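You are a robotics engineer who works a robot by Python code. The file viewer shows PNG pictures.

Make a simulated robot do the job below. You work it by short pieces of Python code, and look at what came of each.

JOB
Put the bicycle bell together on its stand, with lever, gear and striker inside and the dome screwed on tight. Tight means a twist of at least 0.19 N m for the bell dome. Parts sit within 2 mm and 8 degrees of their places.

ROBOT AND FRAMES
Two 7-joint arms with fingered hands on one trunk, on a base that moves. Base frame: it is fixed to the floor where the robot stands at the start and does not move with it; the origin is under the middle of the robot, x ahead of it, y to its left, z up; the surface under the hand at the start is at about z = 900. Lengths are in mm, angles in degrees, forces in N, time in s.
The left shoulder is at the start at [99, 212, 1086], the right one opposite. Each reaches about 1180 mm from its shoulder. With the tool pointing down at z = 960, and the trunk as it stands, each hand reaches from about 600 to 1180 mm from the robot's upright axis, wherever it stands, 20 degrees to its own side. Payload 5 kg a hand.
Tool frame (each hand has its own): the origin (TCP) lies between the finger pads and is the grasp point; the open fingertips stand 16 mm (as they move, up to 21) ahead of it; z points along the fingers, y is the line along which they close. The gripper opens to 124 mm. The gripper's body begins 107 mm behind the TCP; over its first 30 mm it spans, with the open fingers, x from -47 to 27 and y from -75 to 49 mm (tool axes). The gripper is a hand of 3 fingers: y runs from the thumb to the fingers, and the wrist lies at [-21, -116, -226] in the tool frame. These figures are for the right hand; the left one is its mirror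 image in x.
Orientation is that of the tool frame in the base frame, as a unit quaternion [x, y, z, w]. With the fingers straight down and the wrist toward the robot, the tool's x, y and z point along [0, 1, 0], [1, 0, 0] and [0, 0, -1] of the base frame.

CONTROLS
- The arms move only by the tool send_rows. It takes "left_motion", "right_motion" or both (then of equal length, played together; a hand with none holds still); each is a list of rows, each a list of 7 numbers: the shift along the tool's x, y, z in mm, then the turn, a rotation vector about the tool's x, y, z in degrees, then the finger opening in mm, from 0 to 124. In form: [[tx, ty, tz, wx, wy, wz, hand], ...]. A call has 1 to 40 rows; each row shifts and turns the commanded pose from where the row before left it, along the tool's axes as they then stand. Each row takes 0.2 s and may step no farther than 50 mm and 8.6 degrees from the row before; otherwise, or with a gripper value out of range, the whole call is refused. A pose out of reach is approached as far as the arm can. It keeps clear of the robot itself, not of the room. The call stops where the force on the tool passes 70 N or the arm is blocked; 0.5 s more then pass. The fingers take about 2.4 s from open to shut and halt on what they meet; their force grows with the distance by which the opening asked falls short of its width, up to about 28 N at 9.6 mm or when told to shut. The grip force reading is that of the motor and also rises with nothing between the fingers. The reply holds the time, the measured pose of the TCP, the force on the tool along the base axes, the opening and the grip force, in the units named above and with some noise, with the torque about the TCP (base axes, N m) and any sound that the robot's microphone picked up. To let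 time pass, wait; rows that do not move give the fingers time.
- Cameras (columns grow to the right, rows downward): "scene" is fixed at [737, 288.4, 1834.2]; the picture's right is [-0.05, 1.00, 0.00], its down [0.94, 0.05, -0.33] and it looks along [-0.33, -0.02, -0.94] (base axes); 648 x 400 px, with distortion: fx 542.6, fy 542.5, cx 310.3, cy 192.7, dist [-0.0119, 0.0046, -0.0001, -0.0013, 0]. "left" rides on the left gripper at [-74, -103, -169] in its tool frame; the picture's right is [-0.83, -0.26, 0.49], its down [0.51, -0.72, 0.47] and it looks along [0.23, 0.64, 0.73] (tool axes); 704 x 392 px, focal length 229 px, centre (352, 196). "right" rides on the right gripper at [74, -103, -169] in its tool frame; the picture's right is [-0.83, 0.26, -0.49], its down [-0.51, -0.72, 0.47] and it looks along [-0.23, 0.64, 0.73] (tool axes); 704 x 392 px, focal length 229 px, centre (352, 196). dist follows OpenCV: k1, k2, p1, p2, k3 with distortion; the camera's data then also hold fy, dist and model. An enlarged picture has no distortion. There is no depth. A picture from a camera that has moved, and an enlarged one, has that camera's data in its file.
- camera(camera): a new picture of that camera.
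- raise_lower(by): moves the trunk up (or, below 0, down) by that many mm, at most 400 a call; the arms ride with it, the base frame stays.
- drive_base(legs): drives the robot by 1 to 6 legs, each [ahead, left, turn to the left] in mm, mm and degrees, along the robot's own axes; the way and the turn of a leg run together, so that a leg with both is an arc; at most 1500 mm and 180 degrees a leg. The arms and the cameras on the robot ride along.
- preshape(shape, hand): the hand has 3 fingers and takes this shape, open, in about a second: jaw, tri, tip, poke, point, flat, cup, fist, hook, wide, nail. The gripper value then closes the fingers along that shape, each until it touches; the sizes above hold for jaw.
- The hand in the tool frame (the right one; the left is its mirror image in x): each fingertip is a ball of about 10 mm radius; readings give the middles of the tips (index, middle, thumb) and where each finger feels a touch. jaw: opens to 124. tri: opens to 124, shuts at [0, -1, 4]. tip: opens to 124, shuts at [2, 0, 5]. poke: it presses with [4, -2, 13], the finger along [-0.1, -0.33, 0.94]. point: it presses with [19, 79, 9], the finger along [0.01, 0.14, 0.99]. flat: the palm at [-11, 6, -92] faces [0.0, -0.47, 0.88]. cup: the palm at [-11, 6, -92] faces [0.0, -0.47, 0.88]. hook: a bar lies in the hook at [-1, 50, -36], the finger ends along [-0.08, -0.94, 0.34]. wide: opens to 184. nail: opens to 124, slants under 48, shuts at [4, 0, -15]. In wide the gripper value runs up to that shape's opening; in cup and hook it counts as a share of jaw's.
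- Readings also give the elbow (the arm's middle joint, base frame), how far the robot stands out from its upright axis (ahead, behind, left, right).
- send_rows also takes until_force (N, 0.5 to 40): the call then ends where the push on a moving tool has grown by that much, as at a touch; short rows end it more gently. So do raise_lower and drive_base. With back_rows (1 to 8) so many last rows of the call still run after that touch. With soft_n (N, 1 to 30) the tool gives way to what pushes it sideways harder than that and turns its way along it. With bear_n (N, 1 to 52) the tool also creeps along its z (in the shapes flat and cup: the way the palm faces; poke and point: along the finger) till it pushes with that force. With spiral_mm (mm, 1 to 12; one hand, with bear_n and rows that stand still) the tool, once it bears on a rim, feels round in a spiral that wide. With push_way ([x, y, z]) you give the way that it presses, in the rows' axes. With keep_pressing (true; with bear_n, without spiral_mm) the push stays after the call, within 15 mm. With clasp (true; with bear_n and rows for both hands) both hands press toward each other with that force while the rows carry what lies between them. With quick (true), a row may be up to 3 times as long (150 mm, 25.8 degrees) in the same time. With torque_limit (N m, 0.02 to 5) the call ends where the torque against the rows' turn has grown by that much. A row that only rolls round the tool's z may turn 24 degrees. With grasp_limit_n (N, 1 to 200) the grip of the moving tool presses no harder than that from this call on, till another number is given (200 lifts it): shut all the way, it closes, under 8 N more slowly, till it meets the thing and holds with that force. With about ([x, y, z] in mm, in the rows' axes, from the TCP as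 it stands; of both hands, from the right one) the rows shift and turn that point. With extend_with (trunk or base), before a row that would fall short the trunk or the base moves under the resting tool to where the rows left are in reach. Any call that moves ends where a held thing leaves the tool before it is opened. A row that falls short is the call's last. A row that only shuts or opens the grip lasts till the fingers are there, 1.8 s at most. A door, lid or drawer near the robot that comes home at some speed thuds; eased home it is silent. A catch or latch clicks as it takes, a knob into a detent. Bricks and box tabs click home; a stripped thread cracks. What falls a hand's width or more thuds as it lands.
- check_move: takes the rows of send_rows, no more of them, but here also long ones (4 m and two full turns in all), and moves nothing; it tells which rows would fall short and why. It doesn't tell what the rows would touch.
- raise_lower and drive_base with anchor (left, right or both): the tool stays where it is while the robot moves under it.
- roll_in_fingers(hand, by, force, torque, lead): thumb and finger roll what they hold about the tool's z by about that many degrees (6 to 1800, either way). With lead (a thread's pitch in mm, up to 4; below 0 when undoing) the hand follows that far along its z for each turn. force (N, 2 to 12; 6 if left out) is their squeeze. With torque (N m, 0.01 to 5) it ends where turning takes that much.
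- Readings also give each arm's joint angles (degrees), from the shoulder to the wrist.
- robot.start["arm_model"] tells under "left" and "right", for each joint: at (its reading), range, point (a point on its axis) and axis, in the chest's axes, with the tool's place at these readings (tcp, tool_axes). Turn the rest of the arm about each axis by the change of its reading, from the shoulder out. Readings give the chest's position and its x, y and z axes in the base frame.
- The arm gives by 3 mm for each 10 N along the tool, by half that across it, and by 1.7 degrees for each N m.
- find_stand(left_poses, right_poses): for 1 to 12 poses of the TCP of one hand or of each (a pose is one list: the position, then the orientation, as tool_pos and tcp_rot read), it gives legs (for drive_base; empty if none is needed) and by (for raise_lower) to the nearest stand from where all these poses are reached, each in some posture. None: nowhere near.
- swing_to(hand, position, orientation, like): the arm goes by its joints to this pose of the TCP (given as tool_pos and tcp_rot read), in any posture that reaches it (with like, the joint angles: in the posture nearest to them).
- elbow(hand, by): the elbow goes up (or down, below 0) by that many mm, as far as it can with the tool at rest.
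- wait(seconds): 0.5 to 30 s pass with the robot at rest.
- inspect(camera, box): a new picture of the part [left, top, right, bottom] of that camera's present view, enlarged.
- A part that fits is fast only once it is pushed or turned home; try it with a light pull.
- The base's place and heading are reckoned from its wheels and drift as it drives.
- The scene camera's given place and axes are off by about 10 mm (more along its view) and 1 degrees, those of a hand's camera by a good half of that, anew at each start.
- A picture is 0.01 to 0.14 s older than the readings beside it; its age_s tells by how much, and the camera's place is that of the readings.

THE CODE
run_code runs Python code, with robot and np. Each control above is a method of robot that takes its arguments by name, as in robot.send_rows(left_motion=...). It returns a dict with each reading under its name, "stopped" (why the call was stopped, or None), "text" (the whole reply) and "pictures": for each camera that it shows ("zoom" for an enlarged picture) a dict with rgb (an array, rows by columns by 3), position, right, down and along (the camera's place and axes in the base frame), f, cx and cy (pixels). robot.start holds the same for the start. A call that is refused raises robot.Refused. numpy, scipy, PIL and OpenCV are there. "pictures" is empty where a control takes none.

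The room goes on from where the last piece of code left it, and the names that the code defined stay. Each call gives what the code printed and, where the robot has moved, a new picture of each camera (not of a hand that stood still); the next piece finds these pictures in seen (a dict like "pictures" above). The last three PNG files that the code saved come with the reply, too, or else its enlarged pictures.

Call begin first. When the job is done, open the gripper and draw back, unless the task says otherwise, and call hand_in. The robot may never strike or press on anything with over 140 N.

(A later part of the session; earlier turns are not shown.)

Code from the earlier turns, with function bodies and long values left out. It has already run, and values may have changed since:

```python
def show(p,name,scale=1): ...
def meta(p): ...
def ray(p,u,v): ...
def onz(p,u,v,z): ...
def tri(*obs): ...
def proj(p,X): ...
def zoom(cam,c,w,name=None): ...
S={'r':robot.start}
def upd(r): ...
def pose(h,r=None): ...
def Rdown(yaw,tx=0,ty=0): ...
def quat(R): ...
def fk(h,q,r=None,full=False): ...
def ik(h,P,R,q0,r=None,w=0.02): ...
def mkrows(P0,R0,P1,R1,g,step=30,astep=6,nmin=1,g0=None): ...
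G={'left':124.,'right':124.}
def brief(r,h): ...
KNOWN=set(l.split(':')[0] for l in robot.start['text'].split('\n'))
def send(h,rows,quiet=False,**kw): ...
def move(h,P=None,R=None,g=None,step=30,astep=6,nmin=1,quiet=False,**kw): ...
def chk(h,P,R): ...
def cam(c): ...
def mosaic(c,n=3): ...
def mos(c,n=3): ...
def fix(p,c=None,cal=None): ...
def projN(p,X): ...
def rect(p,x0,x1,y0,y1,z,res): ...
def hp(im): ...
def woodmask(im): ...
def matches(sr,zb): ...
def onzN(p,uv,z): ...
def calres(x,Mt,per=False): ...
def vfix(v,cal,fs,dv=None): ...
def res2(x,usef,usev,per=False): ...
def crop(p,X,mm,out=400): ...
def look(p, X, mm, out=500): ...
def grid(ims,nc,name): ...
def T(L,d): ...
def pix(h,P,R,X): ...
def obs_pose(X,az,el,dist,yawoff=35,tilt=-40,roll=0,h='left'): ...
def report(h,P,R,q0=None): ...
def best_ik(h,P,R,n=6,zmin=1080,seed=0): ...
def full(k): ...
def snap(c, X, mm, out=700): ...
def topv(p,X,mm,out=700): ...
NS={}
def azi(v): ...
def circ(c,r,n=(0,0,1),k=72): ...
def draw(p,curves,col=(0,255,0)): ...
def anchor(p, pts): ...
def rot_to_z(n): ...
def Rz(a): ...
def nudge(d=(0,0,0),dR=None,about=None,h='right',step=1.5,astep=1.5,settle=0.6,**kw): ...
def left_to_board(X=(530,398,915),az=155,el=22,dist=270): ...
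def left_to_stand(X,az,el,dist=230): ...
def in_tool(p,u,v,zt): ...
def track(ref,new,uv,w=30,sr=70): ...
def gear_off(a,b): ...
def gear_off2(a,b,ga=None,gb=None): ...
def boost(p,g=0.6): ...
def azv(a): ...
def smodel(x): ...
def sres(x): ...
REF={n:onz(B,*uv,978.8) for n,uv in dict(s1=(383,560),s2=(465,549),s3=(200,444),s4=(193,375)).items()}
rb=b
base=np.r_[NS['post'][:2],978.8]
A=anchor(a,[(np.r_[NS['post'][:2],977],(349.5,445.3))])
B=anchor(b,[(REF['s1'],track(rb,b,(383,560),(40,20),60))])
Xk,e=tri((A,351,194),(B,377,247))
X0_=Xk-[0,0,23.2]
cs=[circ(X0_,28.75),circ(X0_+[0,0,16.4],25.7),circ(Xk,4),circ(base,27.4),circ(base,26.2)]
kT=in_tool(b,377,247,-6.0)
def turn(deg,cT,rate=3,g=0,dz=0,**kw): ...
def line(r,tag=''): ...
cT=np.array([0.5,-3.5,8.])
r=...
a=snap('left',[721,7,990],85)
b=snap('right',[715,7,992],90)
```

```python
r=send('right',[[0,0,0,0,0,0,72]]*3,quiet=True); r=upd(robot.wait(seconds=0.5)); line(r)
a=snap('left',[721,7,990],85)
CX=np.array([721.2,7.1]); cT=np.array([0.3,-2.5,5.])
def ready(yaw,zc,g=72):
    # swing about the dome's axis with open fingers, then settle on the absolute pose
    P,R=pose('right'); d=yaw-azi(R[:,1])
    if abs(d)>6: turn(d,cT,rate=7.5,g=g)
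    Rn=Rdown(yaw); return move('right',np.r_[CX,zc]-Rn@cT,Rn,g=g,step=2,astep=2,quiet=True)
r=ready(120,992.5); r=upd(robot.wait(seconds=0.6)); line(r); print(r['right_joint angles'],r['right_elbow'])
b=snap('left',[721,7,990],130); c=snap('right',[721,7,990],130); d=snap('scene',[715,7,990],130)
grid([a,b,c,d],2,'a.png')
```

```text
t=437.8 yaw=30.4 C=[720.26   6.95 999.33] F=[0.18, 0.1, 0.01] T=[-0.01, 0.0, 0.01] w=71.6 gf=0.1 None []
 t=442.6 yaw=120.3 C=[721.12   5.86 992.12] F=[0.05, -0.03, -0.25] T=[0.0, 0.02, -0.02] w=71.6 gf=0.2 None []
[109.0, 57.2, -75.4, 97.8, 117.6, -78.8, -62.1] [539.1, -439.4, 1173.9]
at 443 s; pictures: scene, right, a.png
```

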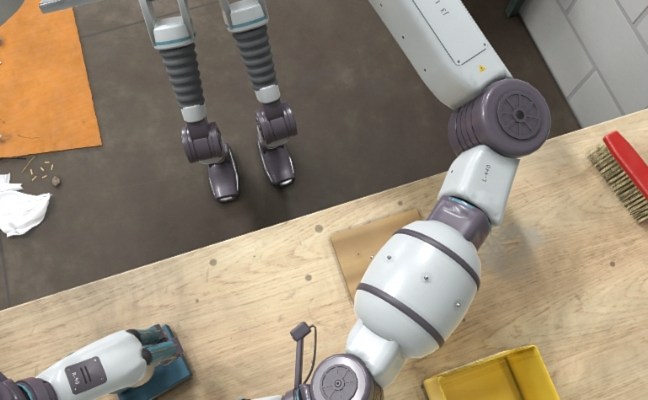

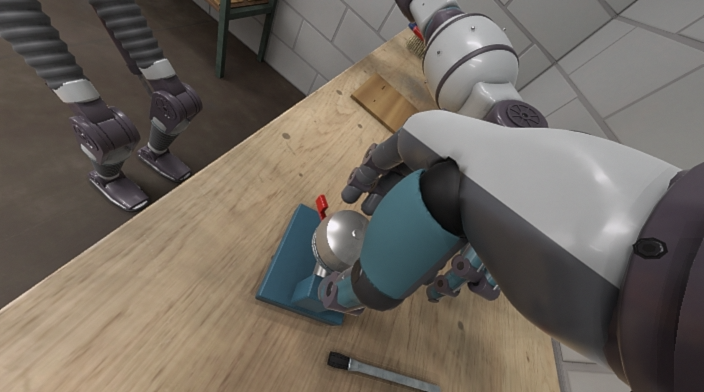

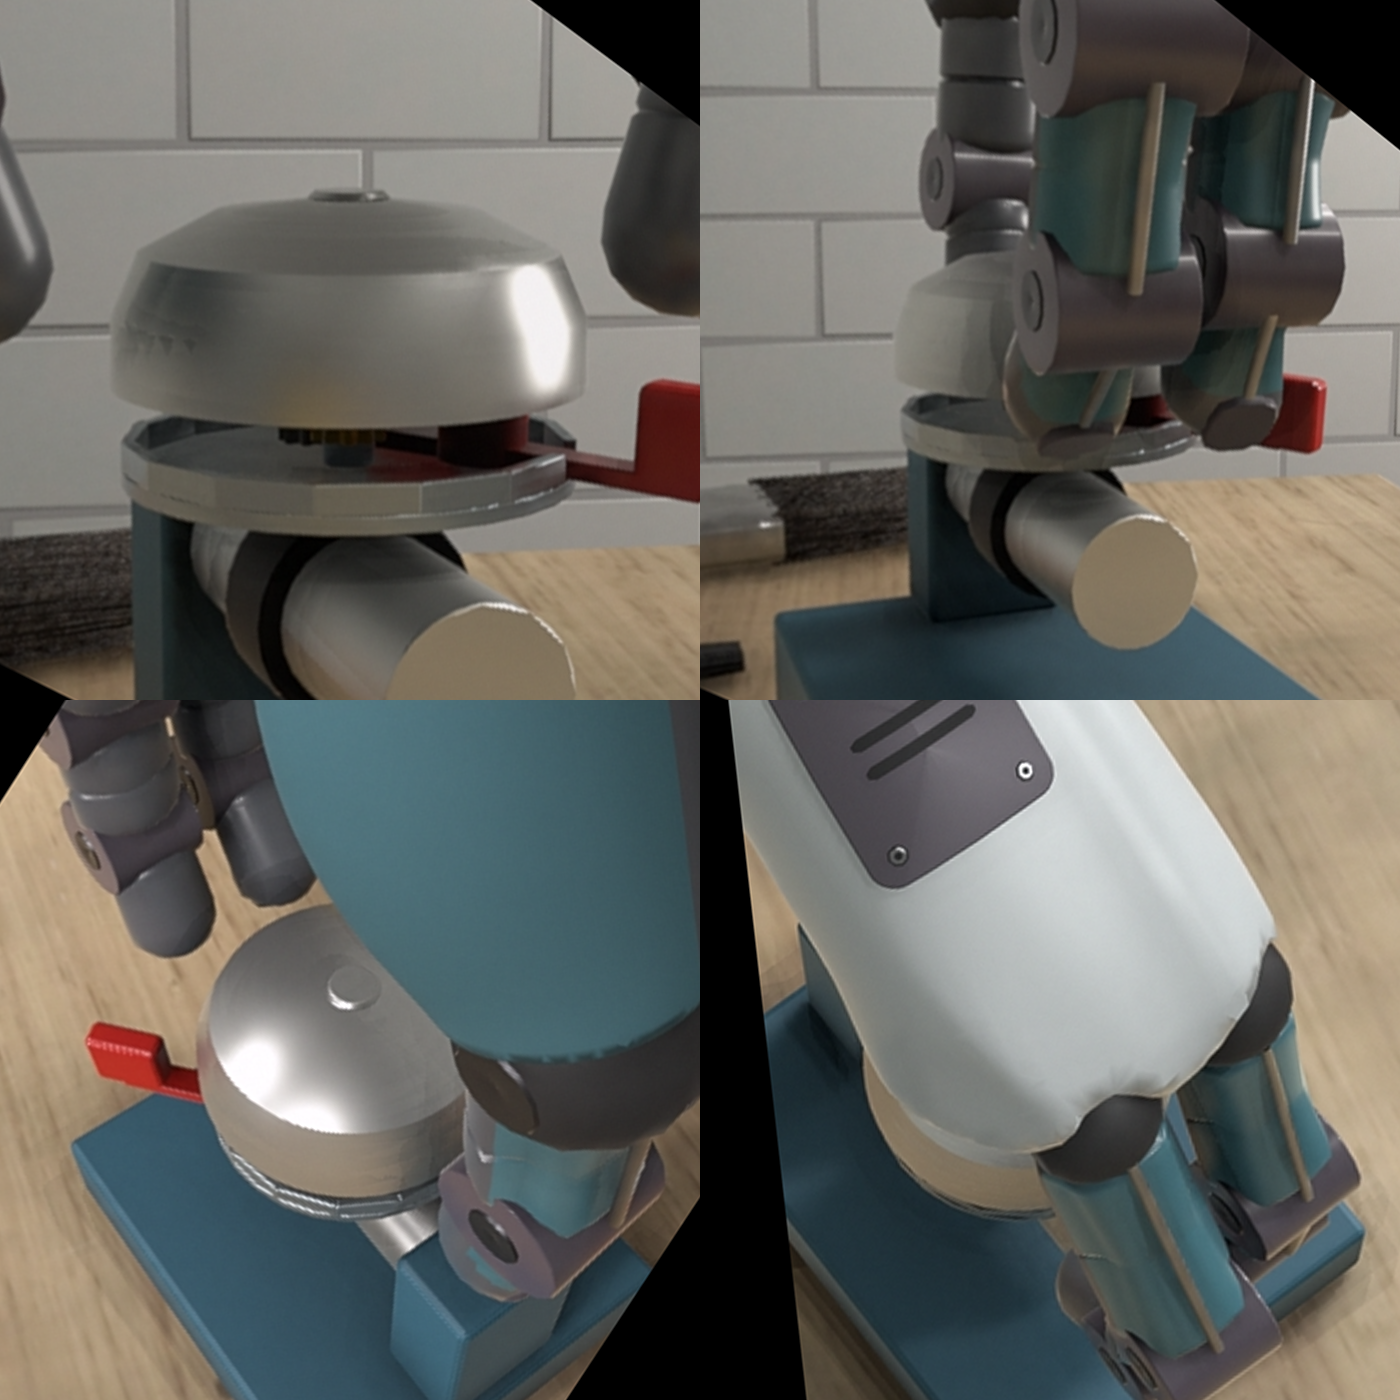

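```python
a0=snap('left',[721,7,990],85)
ref_dome=a
def dome_z(a):
    k=track(ref_dome,a,(350,195),(50,16),60); s=track(ref_dome,a,(310,495),(150,30),60)
    return (k[1]-195-(s[1]-495))/(700/85),(k[0]-350-(s[0]-310))/(700/85),np.array(s)-(310,495)
def stroke(zc,lim=0.2,grip=8,rate=5,bear=None,end=26):
    r=send('right',[[0,0,0,0,0,0,0]]*2,grasp_limit_n=grip,quiet=True); r=upd(robot.wait(seconds=0.5)); line(r,'grip')
    P,R=pose('right'); kw=dict(bear_n=bear) if bear else {}
    r=turn(end-azi(R[:,1]),cT,rate=rate,dz=0 if bear else -0.2,torque_limit=lim,**kw); st=r['stopped']; line(r,'turn')
    r=upd(robot.wait(seconds=0.5)); line(r,'hold'); a=snap('left',[721,7,990],85); print('   sunk, side, base px',dome_z(a))
    return st,r,a
def release(yaw,zc):
    send('right',[[0,0,0,0,0,0,72]]*3,quiet=True); return ready(yaw,zc)
st,r,a1=stroke(992.5,bear=2)
if not st and np.linalg.norm(r['right_mean force'][:2])<6:
    release(120,992); st,r,a2=stroke(992,bear=2)
    grid([a1,a2],2,'a.png')
```

```text
grip t=444.7 yaw=120.1 C=[721.11   5.96 992.12] F=[0.76, -1.37, -0.05] T=[-0.02, -0.02, -0.06] w=48.3 gf=8.4 [[11.0, 24.7, 4.7], [-9.6, 26.2, 5.2], [-0.5, -30.5, 4.1]] []
turn t=449.1 yaw=25.8 C=[720.29   7.47 989.91] F=[-3.0, 2.5, 2.5] T=[-0.01, 0.01, 0.02] w=47.9 gf=8.3 [[11.1, 25.6, 5.2], [-9.3, 25.6, 3.8], [0.6, -29.4, 3.9]] []
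hold t=449.6 yaw=25.9 C=[720.3    7.56 989.82] F=[-2.36, 1.42, 2.45] T=[-0.01, 0.06, 0.01] w=47.9 gf=8.1 [[10.8, 25.8, 5.2], [-8.9, 25.5, 4.9], [0.6, -29.9, 3.1]] []
   sunk, side, base px (np.float64(0.20116174497774672), np.float64(0.06988334073019879), array([ 0.04, -0.4 ]))
grip t=457.2 yaw=119.8 C=[720.99   7.05 992.12] F=[-0.65, 0.46, 0.21] T=[0.01, -0.01, -0.03] w=47.9 gf=7.3 [[10.8, 24.7, 4.8], [-9.8, 25.2, 6.0], [-1.4, -29.9, 4.7]] []
turn t=461.6 yaw=26.2 C=[720.62   6.9  990.4 ] F=[-1.7, 2.5, 3.2] T=[0.0, 0.0, 0.08] w=49.2 gf=7.9 [[11.1, 25.2, 5.2], [-7.9, 26.7, 5.2], [-0.4, -30.7, 2.9]] []
hold t=462.1 yaw=26.1 C=[720.69   7.2  990.91] F=[-0.86, 1.88, 3.25] T=[0.01, 0.1, 0.04] w=47.5 gf=8.0 [[10.9, 25.0, 5.2], [-7.2, 25.9, 5.5], [-0.7, -30.2, 3.0]] []
   sunk, side, base px (np.float64(0.40104880628309086), np.float64(-0.05055353774556092), array([0.12, 0.68]))
at 462 s; pictures: scene, right, a.png
```

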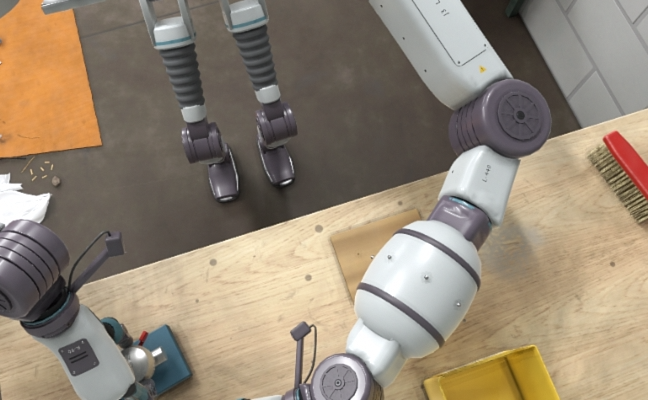

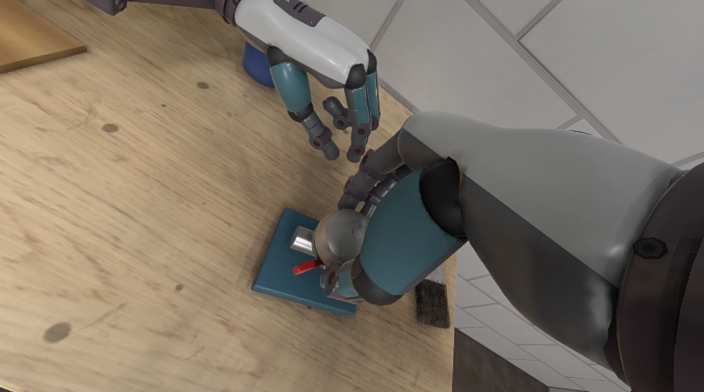

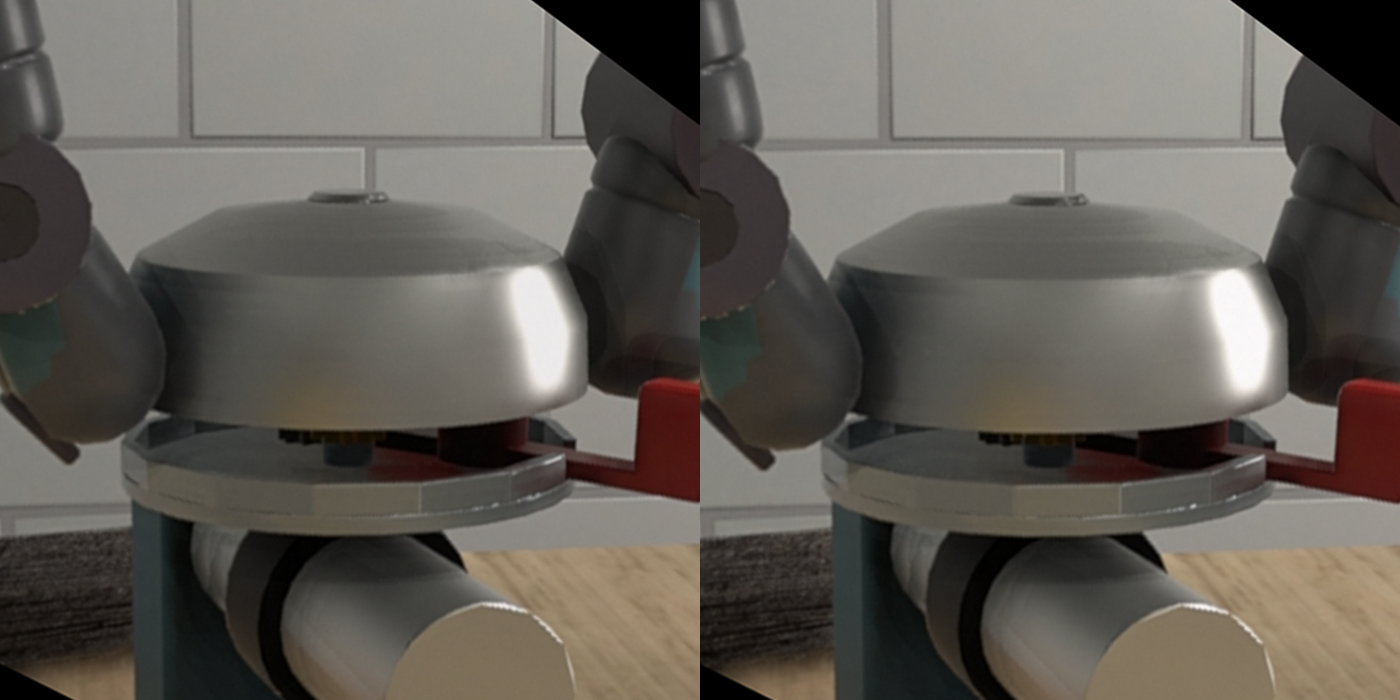

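```python
sunk=0.4; hist=[0.2,0.4]
def run(n):
    global sunk
    for k in range(n):
        zc=max(991.3-sunk,988.5)
        release(120,zc); st,r,a=stroke(zc,lim=0.17)
        z,side,bp=dome_z(a); dzz=z-sunk; sunk=z; hist.append(round(float(z),2))
        if st or np.linalg.norm(r['right_mean force'])>7 or dzz<0.08 or np.abs(bp).max()>6: print('STOP',st); break
    return a
a=run(6); print(hist); show(a,'a.png')
```

```text
grip t=469.8 yaw=119.9 C=[720.98   6.59 989.7 ] F=[-0.44, -0.04, -0.03] T=[0.0, -0.04, -0.01] w=48.6 gf=7.9 [[10.2, 24.7, 5.0], [-10.2, 24.2, 4.7], [0.4, -30.3, 4.1]] []
turn t=474.4 yaw=26.1 C=[721.32   8.14 989.91] F=[-0.2, 2.1, 0.7] T=[0.04, -0.05, 0.01] w=48.8 gf=7.4 [[10.8, 24.2, 5.4], [-8.6, 25.3, 4.8], [-1.9, -31.7, 2.8]] []
hold t=474.9 yaw=26.1 C=[721.42   7.94 990.01] F=[-0.39, 2.46, 0.13] T=[0.02, 0.0, 0.03] w=48.8 gf=7.9 [[9.9, 24.5, 5.0], [-8.9, 25.1, 5.7], [-0.8, -31.3, 3.2]] []
   sunk, side, base px (np.float64(0.6154733509889672), np.float64(-0.0487407744463001), array([0.29, 0.09]))
grip t=482.9 yaw=120.0 C=[720.31   7.4  991.1 ] F=[-0.96, 1.22, 0.35] T=[0.02, 0.01, -0.06] w=47.9 gf=7.9 [[9.7, 24.4, 4.6], [-11.1, 24.1, 4.6], [-1.5, -31.6, 4.7]] []
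turn t=487.1 yaw=25.8 C=[720.7    9.57 991.61] F=[2.7, 4.0, -0.3] T=[0.05, -0.03, -0.02] w=46.6 gf=7.9 [[10.4, 24.6, 5.8], [-10.9, 23.6, 6.1], [-1.8, -30.6, 4.6]] []
hold t=487.6 yaw=25.8 C=[720.6    9.57 991.61] F=[3.23, 4.68, 1.18] T=[0.0, -0.01, -0.01] w=46.6 gf=8.3 [[9.1, 23.6, 5.7], [-10.4, 23.6, 6.0], [-1.7, -30.6, 3.7]] []
   sunk, side, base px (np.float64(0.8262493907340936), np.float64(-0.1151537446571248), array([ 0.06, -0.23]))
grip t=496.1 yaw=119.9 C=[721.     8.34 990.82] F=[-0.79, 1.31, -0.1] T=[0.05, 0.0, 0.05] w=47.9 gf=7.8 [[8.6, 23.9, 5.4], [-11.0, 23.2, 5.2], [1.0, -32.4, 3.7]] []
turn t=500.2 yaw=26.1 C=[722.19   8.79 990.51] F=[2.0, 3.6, 0.4] T=[0.04, -0.01, 0.05] w=47.8 gf=7.9 [[9.3, 25.4, 5.3], [-10.8, 24.3, 5.0], [1.2, -30.2, 4.4]] []
hold t=500.7 yaw=26.1 C=[722.19   8.79 990.51] F=[2.59, 3.5, -0.22] T=[-0.01, -0.02, 0.02] w=47.8 gf=7.8 [[9.3, 24.3, 4.9], [-10.6, 23.6, 5.6], [0.9, -30.0, 4.2]] []
   sunk, side, base px (np.float64(1.0557606780103277), np.float64(-0.2120593991662775), array([ 0.19, -0.28]))
grip t=509.2 yaw=119.8 C=[719.88   7.48 990.9 ] F=[-0.19, 1.41, 0.41] T=[0.01, -0.03, 0.01] w=47.8 gf=8.2 [[8.9, 23.9, 5.5], [-10.1, 23.6, 5.0], [1.1, -31.4, 4.0]] []
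turn t=513.3 yaw=25.6 C=[722.5    8.04 990.5 ] F=[2.4, 3.7, -0.5] T=[0.02, -0.01, 0.08] w=47.6 gf=8.4 [[9.4, 25.2, 5.3], [-10.1, 23.6, 5.0], [1.4, -31.2, 4.3]] []
hold t=513.8 yaw=25.6 C=[722.4    8.01 990.4 ] F=[2.82, 2.76, 0.02] T=[0.0, 0.01, 0.02] w=47.6 gf=8.6 [[8.7, 25.0, 5.2], [-9.3, 24.3, 4.2], [1.0, -31.3, 4.1]] []
   sunk, side, base px (np.float64(1.2514424022819315), np.float64(-0.10904593475695168), array([-0.06, -0.06]))
grip t=522.3 yaw=119.9 C=[722.56   7.96 988.71] F=[0.06, 1.57, 0.45] T=[0.02, 0.02, 0.02] w=47.1 gf=8.5 [[9.9, 24.0, 5.1], [-9.6, 24.0, 6.1], [0.5, -31.7, 4.2]] []
turn t=526.6 yaw=26.1 C=[722.42   6.52 988.59] F=[-0.4, 0.8, 0.4] T=[0.03, 0.06, 0.02] w=47.4 gf=7.9 [[10.1, 23.9, 4.7], [-9.5, 23.2, 5.1], [-0.5, -30.9, 3.7]] []
hold t=527.1 yaw=26.1 C=[722.42   6.51 988.59] F=[-0.08, 0.14, 0.68] T=[-0.04, 0.04, 0.02] w=47.4 gf=8.2 [[9.7, 24.1, 5.0], [-8.4, 23.0, 4.9], [0.2, -31.1, 4.6]] []
   sunk, side, base px (np.float64(1.428133087605238), np.float64(-0.03604500336306436), array([0.63, 0.43]))
grip t=535.1 yaw=120.0 C=[720.07   6.58 990.3 ] F=[-0.66, 1.56, 0.38] T=[0.02, 0.02, -0.02] w=47.9 gf=8.2 [[10.3, 23.8, 5.0], [-8.9, 25.0, 5.8], [-0.6, -30.8, 4.2]] []
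turn t=539.3 yaw=25.7 C=[721.14   8.73 989.58] F=[0.2, 5.5, 0.4] T=[0.03, 0.0, 0.03] w=48.3 gf=7.9 [[10.2, 24.7, 5.5], [-10.9, 24.7, 4.9], [-0.4, -30.1, 4.1]] []
hold t=539.8 yaw=25.8 C=[721.14   8.71 989.49] F=[-0.17, 5.17, -0.17] T=[0.03, 0.0, 0.0] w=48.3 gf=8.2 [[10.4, 24.7, 5.3], [-9.7, 24.9, 5.7], [0.0, -30.8, 4.0]] []
   sunk, side, base px (np.float64(1.739385601345982), np.float64(-0.1509151420955147), array([10.3 ,  9.91]))
STOP None
[0.2, 0.4, 0.62, 0.83, 1.06, 1.25, 1.43, 1.74]
at 540 s; pictures: scene, a.png
```

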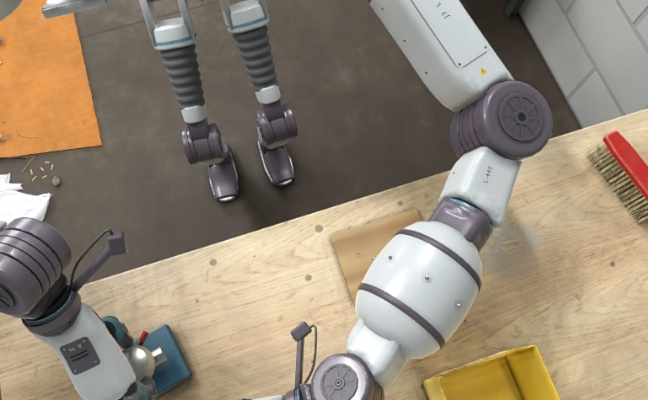

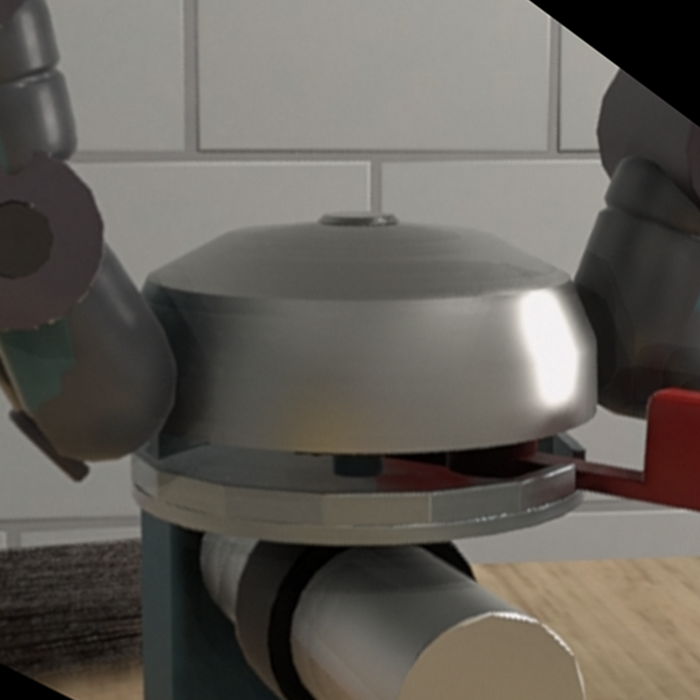

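```python
CX=np.array([721.4,7.9])
def run(n):
    global sunk
    for k in range(n):
        zc=max(991.3-sunk,988.7)
        release(120,zc); st,r,a=stroke(zc,lim=0.17)
        z,side,bp=dome_z(a); dzz=z-sunk; sunk=z; hist.append(round(float(z),2))
        if st or np.linalg.norm(r['right_mean force'])>7.5 or (len(hist)>2 and hist[-1]-hist[-3]<0.2) or np.abs(bp).max()>30 or abs(r['right_wrist_torque'][2])>0.11: print('STOP',st); break
    return a
a=run(6); print(hist); show(a,'a.png')
```

```text
grip t=548.0 yaw=119.4 C=[722.07   5.98 989.6 ] F=[-0.47, 0.76, -0.39] T=[-0.01, -0.03, 0.01] w=48.4 gf=8.3 [[9.9, 24.5, 5.0], [-8.1, 25.2, 5.1], [-1.7, -30.9, 4.3]] []
turn t=552.2 yaw=26.4 C=[721.54   7.18 989.69] F=[-1.0, 1.5, -0.2] T=[-0.01, 0.0, -0.01] w=47.7 gf=8.2 [[9.8, 24.3, 5.1], [-9.2, 24.6, 4.6], [1.1, -31.2, 4.8]] []
hold t=552.7 yaw=26.5 C=[721.55   7.25 989.59] F=[-0.46, 0.45, -0.29] T=[0.05, 0.0, 0.01] w=47.7 gf=7.6 [[10.9, 23.8, 5.0], [-8.7, 25.1, 5.6], [-0.4, -30.8, 4.0]] []
   sunk, side, base px (np.float64(1.7633202383560795), np.float64(-0.0361039291535105), array([2.79, 6.68]))
grip t=560.3 yaw=119.7 C=[720.79   7.96 989.51] F=[-1.44, 2.43, 0.06] T=[0.0, -0.01, -0.05] w=48.7 gf=7.7 [[11.1, 23.2, 5.0], [-10.0, 23.0, 4.8], [-0.2, -31.7, 3.9]] []
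turn t=564.4 yaw=25.8 C=[721.5    9.71 990.51] F=[3.5, 1.9, 0.4] T=[0.04, 0.05, 0.07] w=47.4 gf=8.3 [[10.7, 23.7, 5.8], [-9.2, 24.3, 5.8], [-0.6, -31.9, 4.7]] []
hold t=564.9 yaw=25.8 C=[721.42   9.58 990.5 ] F=[3.09, 1.45, -0.09] T=[-0.02, 0.01, 0.02] w=47.4 gf=8.4 [[11.4, 23.2, 5.0], [-8.8, 24.0, 5.5], [-1.4, -32.0, 4.3]] []
   sunk, side, base px (np.float64(2.019107535481453), np.float64(-0.1239870266190597), array([2.22, 6.64]))
grip t=572.9 yaw=120.1 C=[722.61   9.24 989.43] F=[0.63, 0.28, -0.2] T=[-0.02, 0.01, -0.05] w=49.0 gf=7.9 [[11.2, 24.2, 5.2], [-9.6, 23.4, 5.6], [1.3, -31.6, 3.7]] []
turn t=577.2 yaw=25.8 C=[722.04   7.01 990.23] F=[0.9, -0.1, -0.5] T=[0.0, 0.0, 0.05] w=48.4 gf=8.2 [[9.6, 23.6, 6.1], [-9.4, 24.3, 5.0], [-0.7, -31.6, 4.3]] []
hold t=577.7 yaw=25.9 C=[722.14   7.1  990.14] F=[0.56, -0.67, -0.23] T=[0.01, -0.03, 0.03] w=48.4 gf=8.1 [[10.5, 23.6, 5.1], [-9.3, 24.3, 5.2], [-1.3, -32.2, 4.0]] []
   sunk, side, base px (np.float64(2.1761984599488122), np.float64(-0.07585633115044663), array([2.53, 6.84]))
grip t=585.6 yaw=119.7 C=[720.55   6.67 989.3 ] F=[-0.97, -0.18, 0.11] T=[0.0, 0.02, -0.01] w=48.7 gf=8.3 [[10.1, 24.9, 4.3], [-10.2, 24.5, 5.1], [-1.3, -30.3, 4.4]] []
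turn t=589.8 yaw=26.1 C=[721.54   8.43 989.88] F=[-1.9, 5.1, -0.9] T=[0.02, 0.02, 0.04] w=48.0 gf=8.3 [[11.0, 24.6, 5.3], [-9.3, 24.9, 4.8], [-1.4, -31.1, 4.4]] []
hold t=590.3 yaw=26.0 C=[721.54   8.32 989.88] F=[-1.18, 4.82, 0.28] T=[0.06, 0.05, 0.02] w=48.0 gf=7.8 [[10.9, 23.9, 5.4], [-9.6, 24.7, 4.5], [-1.6, -31.6, 3.9]] []
   sunk, side, base px (np.float64(2.4913379009280887), np.float64(-0.07172007005595203), array([-5.  ,  6.41]))
grip t=598.7 yaw=120.1 C=[721.68   9.65 988.81] F=[-1.06, 2.14, 0.16] T=[-0.02, 0.0, 0.02] w=47.6 gf=8.2 [[11.8, 22.7, 4.8], [-10.2, 22.3, 4.9], [0.9, -32.6, 4.1]] []
turn t=602.9 yaw=25.8 C=[723.61   8.74 988.19] F=[2.0, -0.5, -0.9] T=[-0.02, -0.01, 0.05] w=48.1 gf=7.8 [[10.9, 22.8, 6.0], [-11.0, 21.3, 4.4], [1.6, -33.4, 4.5]] []
hold t=603.4 yaw=25.8 C=[723.61   8.83 988.19] F=[2.78, -1.02, 0.09] T=[-0.04, 0.01, 0.05] w=48.1 gf=8.0 [[10.5, 23.4, 4.3], [-10.7, 22.0, 5.6], [0.6, -33.2, 3.5]] []
   sunk, side, base px (np.float64(2.5929553225104303), np.float64(-0.16042459777423315), array([ 6.63, 14.89]))
grip t=610.9 yaw=119.7 C=[721.17   7.56 989.61] F=[-0.26, -0.13, 0.24] T=[0.01, -0.02, 0.03] w=49.2 gf=8.3 [[9.5, 24.6, 4.7], [-10.6, 25.3, 4.6], [1.9, -30.2, 3.5]] []
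turn t=615.2 yaw=26.0 C=[720.7    7.8  989.01] F=[-0.8, 0.3, -0.4] T=[-0.01, 0.0, 0.0] w=48.7 gf=8.1 [[9.0, 25.2, 4.8], [-9.7, 24.1, 4.7], [1.9, -30.6, 4.3]] []
hold t=615.7 yaw=26.0 C=[720.8    7.8  989.01] F=[-0.71, 0.66, -0.46] T=[-0.03, 0.03, 0.04] w=48.7 gf=8.5 [[9.1, 25.0, 4.5], [-9.9, 24.4, 5.0], [0.9, -30.3, 3.9]] []
   sunk, side, base px (np.float64(2.8232635672603337), np.float64(-0.024614162689873154), array([ 5.89, 14.46]))
[0.2, 0.4, 0.62, 0.83, 1.06, 1.25, 1.43, 1.74, 1.76, 2.02, 2.18, 2.49, 2.59, 2.82]
at 616 s; pictures: scene, a.png
```

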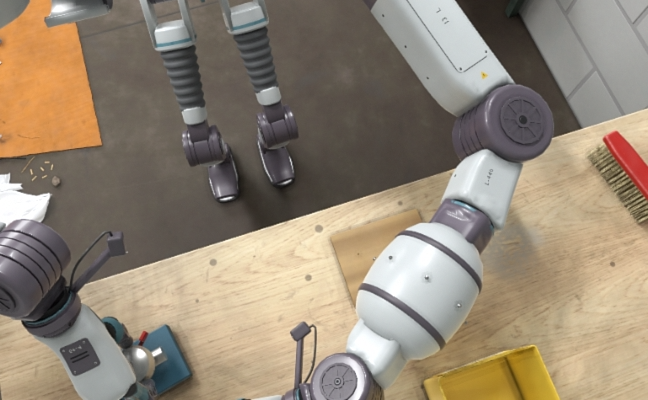

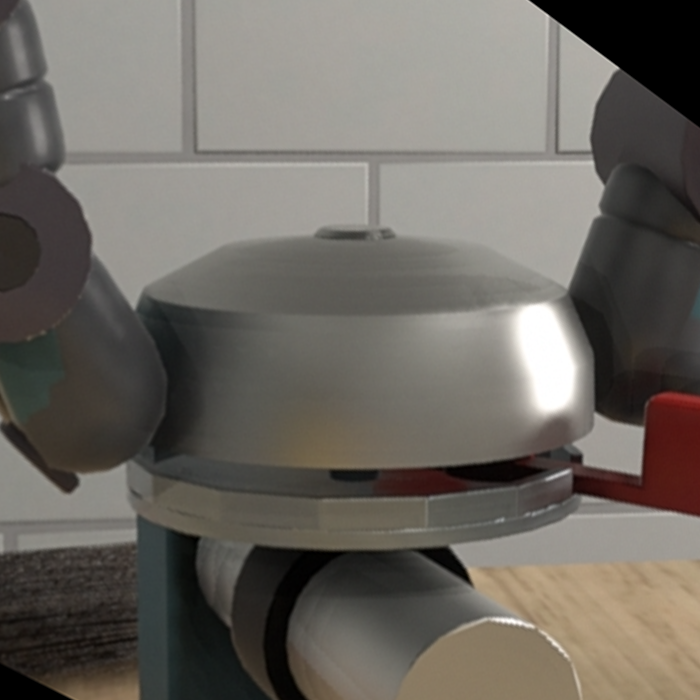

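```python
a=run(6); print(hist); show(a,'a.png'); print(S['r']['left_tool_pos'],S['r']['left_elbow'],S['r']['left_wrist_force'])
```

```text
grip t=623.7 yaw=119.9 C=[721.51   8.99 988.5 ] F=[-1.0, 1.29, -0.24] T=[0.02, 0.02, -0.03] w=46.6 gf=8.0 [[10.4, 22.7, 6.4], [-8.7, 22.4, 5.0], [0.0, -31.4, 4.1]] []
turn t=628.4 yaw=26.7 C=[721.24   7.53 988.1 ] F=[0.4, 1.0, 2.2] T=[-0.01, -0.06, 0.16] w=46.7 gf=7.7 [[9.8, 22.1, 6.6], [-10.3, 23.5, 4.5], [-0.5, -32.3, 3.1]] ['stopped in row 19 (right hand): the torque grew by the amount asked; the commanded pose is now the measured one']
hold t=628.9 yaw=26.7 C=[721.24   7.53 988.1 ] F=[1.79, 0.31, 0.82] T=[0.05, -0.04, 0.18] w=46.7 gf=7.8 [[10.6, 22.9, 6.9], [-10.8, 23.1, 5.0], [0.0, -31.7, 4.2]] []
   sunk, side, base px (np.float64(3.009863331009235), np.float64(-0.10680909815377423), array([-3.11,  6.23]))
STOP stopped in row 19 (right hand): the torque grew by the amount asked; the commanded pose is now the measured one
[0.2, 0.4, 0.62, 0.83, 1.06, 1.25, 1.43, 1.74, 1.76, 2.02, 2.18, 2.49, 2.59, 2.82, 3.01]
[824.5, 96.9, 960.4] [350.8, 535.1, 1065.6] [-0.2, 0.7, -0.6]
at 629 s; pictures: scene, a.png
```

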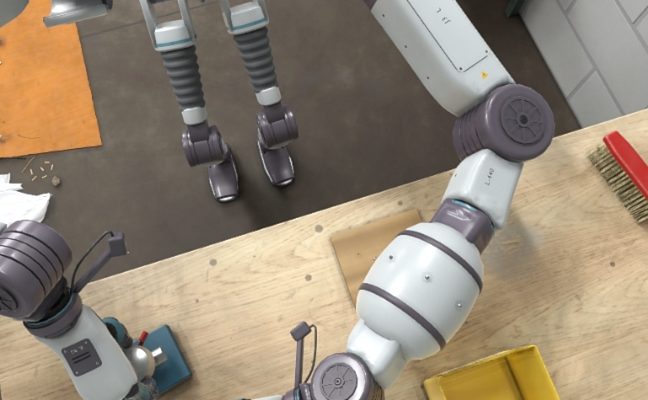

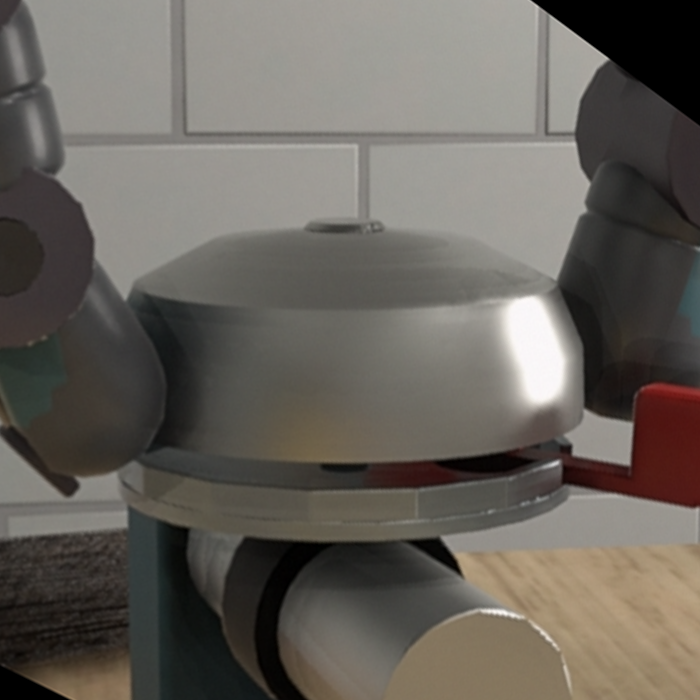

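```python
release(85,988.0)
def tz(n=5):
    T=[];F=[]
    for i in range(n):
        r=upd(robot.wait(seconds=0.5)); T.append(r['right_wrist_torque']); F.append(r['right_mean force'])
    P,R=pose('right'); T=np.mean(T,0); F=np.mean(F,0); c=(R@cT)/1000
    return (T-np.cross(c,F))[2],F,r
t0,F,r=tz(8); print('open baseline',t0,F)
s0=snap('scene',[715,20,940],170)
r=send('right',[[0,0,0,0,0,0,0]]*2,grasp_limit_n=17,quiet=True); t1,F,r=tz(4); print('gripped',t1,F); line(r)
for k in range(22):
    r=turn(-1.5 if k<2 or t1-t0<0.12 else -1.0,cT,rate=0.5); ex=[l for l in r['text'].split('\n') if 'sound' in l.lower() or 'heard' in l.lower()]
    t1,F,r=tz(4); P,R=pose('right'); print(k,f"yaw={azi(R[:,1]):.1f} torque={t1-t0:.3f}",F,r['right_grip_width'],r['right_grip_force'],ex)
    if t1-t0>0.265 or np.linalg.norm(F)>9: break
a=snap('left',[721,7,990],85); print(dome_z(a)); line(r)
s1=snap('scene',[715,20,940],170)
grid([s0,s1,a],2,'a.png')
```

```text
open baseline 0.0026226684215895518 [-0.08 -0.13 -0.09]
gripped -0.07971139698121528 [-0.    0.52  0.58]
 t=641.5 yaw=84.7 C=[721.35   7.54 989.1 ] F=[-0.17, 0.28, 0.64] T=[0.04, 0.05, -0.07] w=45.9 gf=17.4 [[10.3, 24.1, 5.4], [-9.5, 23.8, 4.9], [-1.1, -31.7, 4.1]] []
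0 yaw=83.3 torque=-0.024 [-2.31  0.54  2.13] 44.8 16.5 []
1 yaw=82.3 torque=0.091 [-2.64 -0.53  1.93] 45.8 16.7 []
2 yaw=80.7 torque=0.211 [-1.52 -0.01  2.11] 46.1 16.8 []
3 yaw=79.7 torque=0.215 [-0.18  0.14  0.57] 46.0 16.9 []
4 yaw=78.9 torque=0.202 [ 0.17 -0.    0.02] 46.0 17.1 []
5 yaw=77.9 torque=0.233 [-0.26  0.06  0.27] 46.0 16.8 []
6 yaw=77.0 torque=0.234 [-2.54  0.46  0.46] 46.0 17.0 []
7 yaw=75.7 torque=0.255 [-3.38  1.94  0.16] 45.9 17.1 []
8 yaw=74.9 torque=0.256 [-2.92 -0.45 -0.07] 45.9 16.9 []
9 yaw=73.9 torque=0.274 [-3.    1.98  0.12] 45.9 17.6 []
weak match (350, 195) 0.49349698
weak match (310, 495) 0.67585087
(np.float64(4.614372548673835), np.float64(0.08400648938758033), array([-3.17,  6.28]))
 t=668.9 yaw=73.9 C=[721.12   7.67 988.8 ] F=[-2.8, 2.61, -0.13] T=[0.1, -0.01, 0.27] w=45.9 gf=17.6 [[9.1, 22.5, 5.0], [-8.6, 24.0, 5.0], [-0.5, -31.3, 3.4]] []
at 669 s; pictures: scene, right, a.png
```

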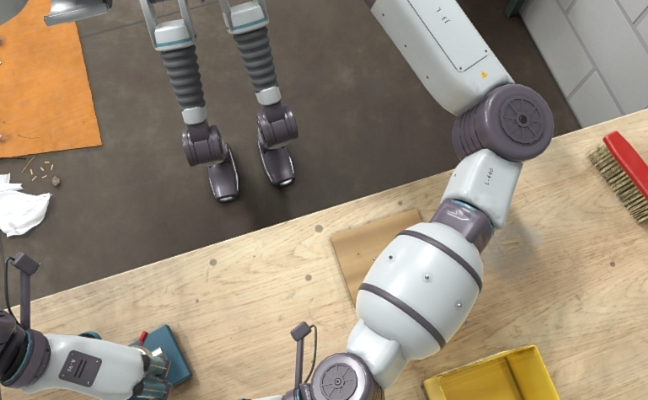

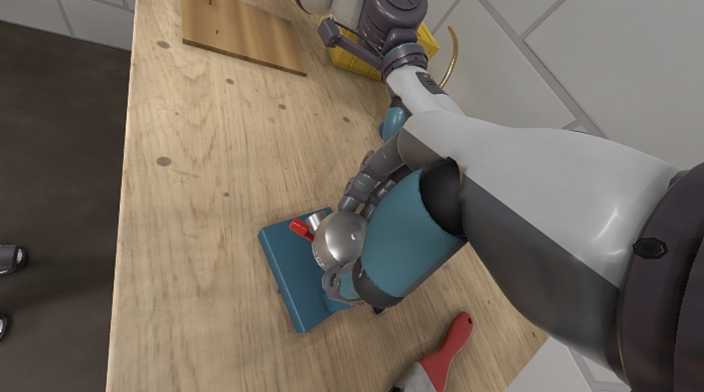

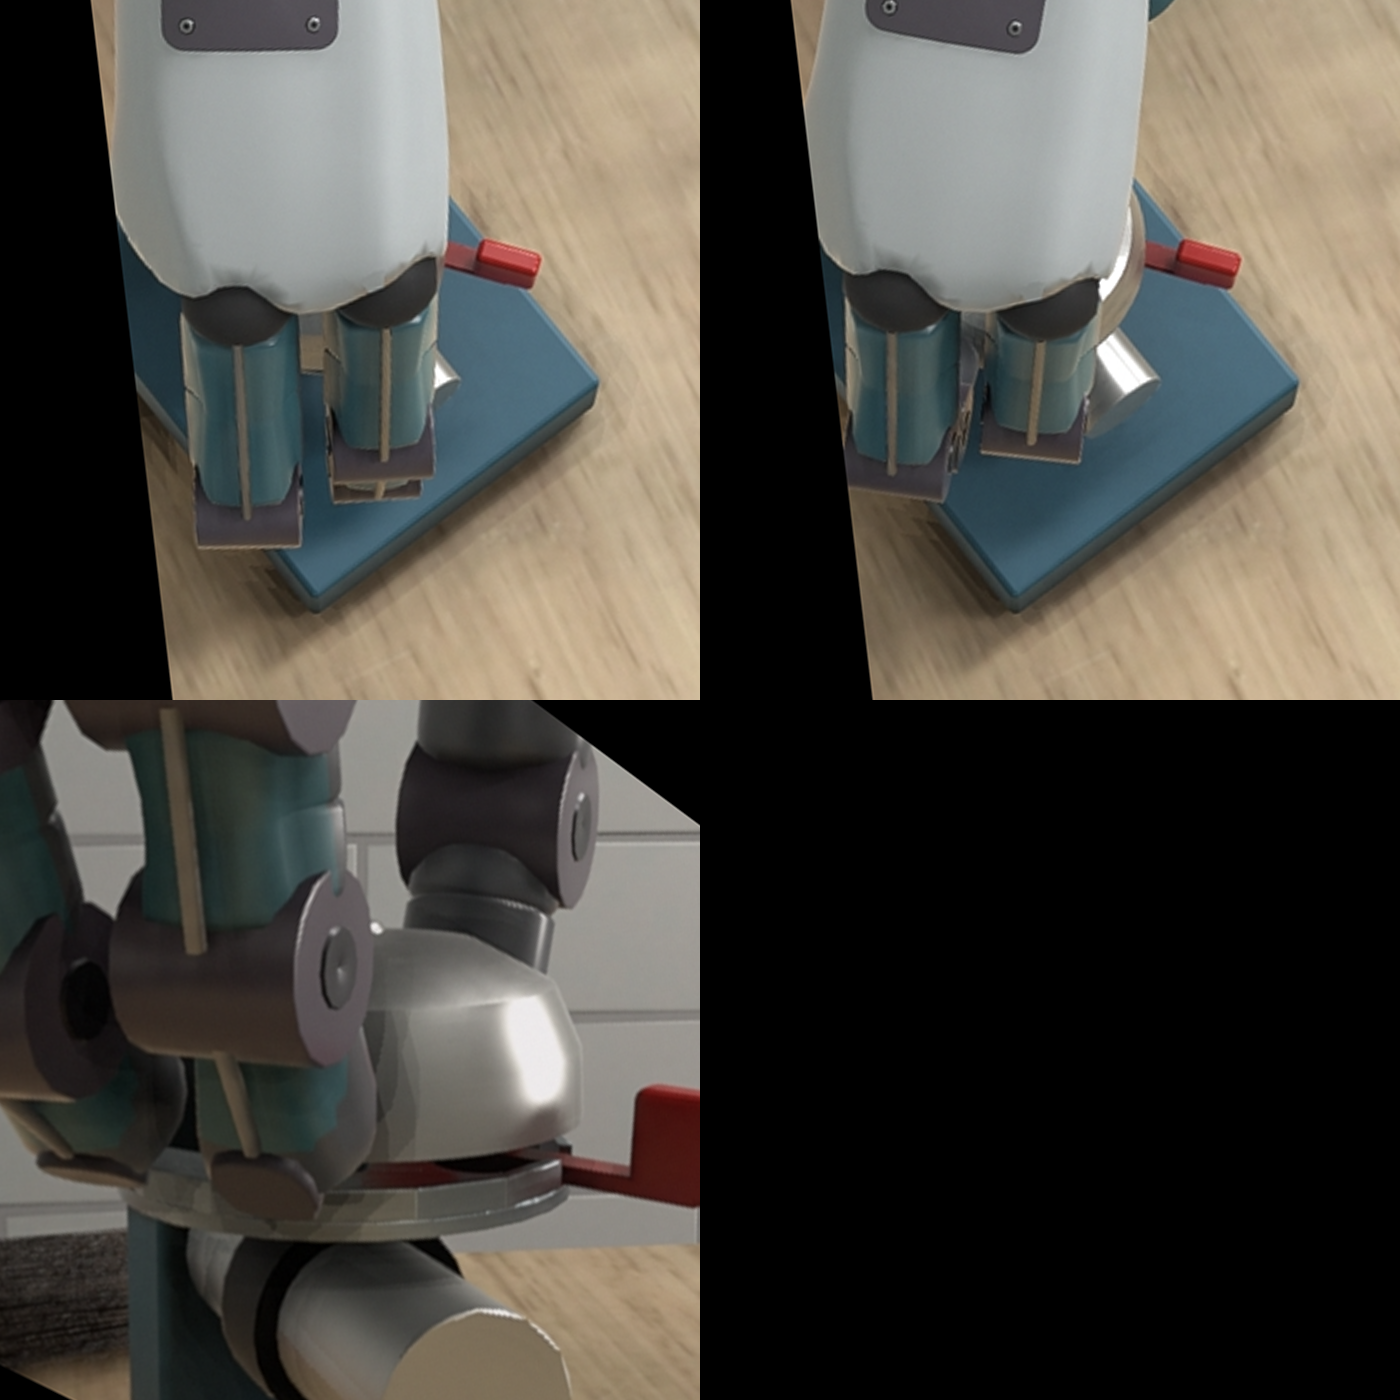

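```python
t1,F,r=tz(8); print('held torque',t1-t0)
r=send('right',[[0,0,0,0,0,0,76]]*3); r=upd(robot.wait(seconds=0.6)); line(r)
r=nudge((0,0,45),step=6,settle=0); r=nudge((0,0,50),step=15,settle=0)
r=move('right',[680,-70,1085],Rdown(45)); r=upd(robot.wait(seconds=0.8))
a=snap('left',[721,7,990],85); print(dome_z(a))
b=snap('left',[708,7,984],100); c=snap('scene',[712,8,985],110); d=snap('right',[712,7,985],110)
grid([a,b,c,d],2,'a.png')
```

```text
held torque 0.2453344798282924
t=674.7 right P=[723.8   9.5 994. ] yaw=73.4 z=[-0.003, -0.004, -1.0] F=[1.1, 0.2, -0.1] T=[-0.01, -0.05, 0.01] w=76.1 gf=0.0 q=[121.2, 66.2, -86.9, 113.0, 96.7, -56.8, -8.4] stop=None
    ['left_mean force: [0.1, -0.16, -0.05]', 'right_mean force: [-0.59, 0.64, -0.05]', "right joints allow a turn about the tool's z of: [180.0, -170.0]"]
 t=675.3 yaw=73.4 C=[722.79   7.17 989.01] F=[-0.09, 0.05, 0.49] T=[0.0, 0.02, -0.02] w=76.0 gf=0.0 None []
moved [-1.7  0.8 43.8] turn [-0.13 -0.1   0.  ] P [ 722.1   10.3 1037.8] F None w 76.1 gf 0.0 None
moved [ 1.1 -1.  50.2] turn [ 0.11 -0.02 -0.  ] P [ 723.2    9.3 1088. ] F None w 76.1 gf 0.0 None
t=679.9 right P=[ 679.3  -68.9 1085.1] yaw=44.6 z=[0.0, 0.006, -1.0] F=[0.5, -0.2, -1.0] T=[-0.01, -0.01, -0.02] w=76.1 gf=0.1 q=[123.4, 77.6, -81.8, 126.5, 82.4, -65.6, 26.9] stop=None
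    ["right joints allow a turn about the tool's z of: [140.0, -200.0]"]
weak match (350, 195) 0.7854494
(np.float64(6.0159432412258225), np.float64(-2.3261604123349704), array([-3.09,  5.17]))
at 681 s; pictures: scene, right, a.png
```

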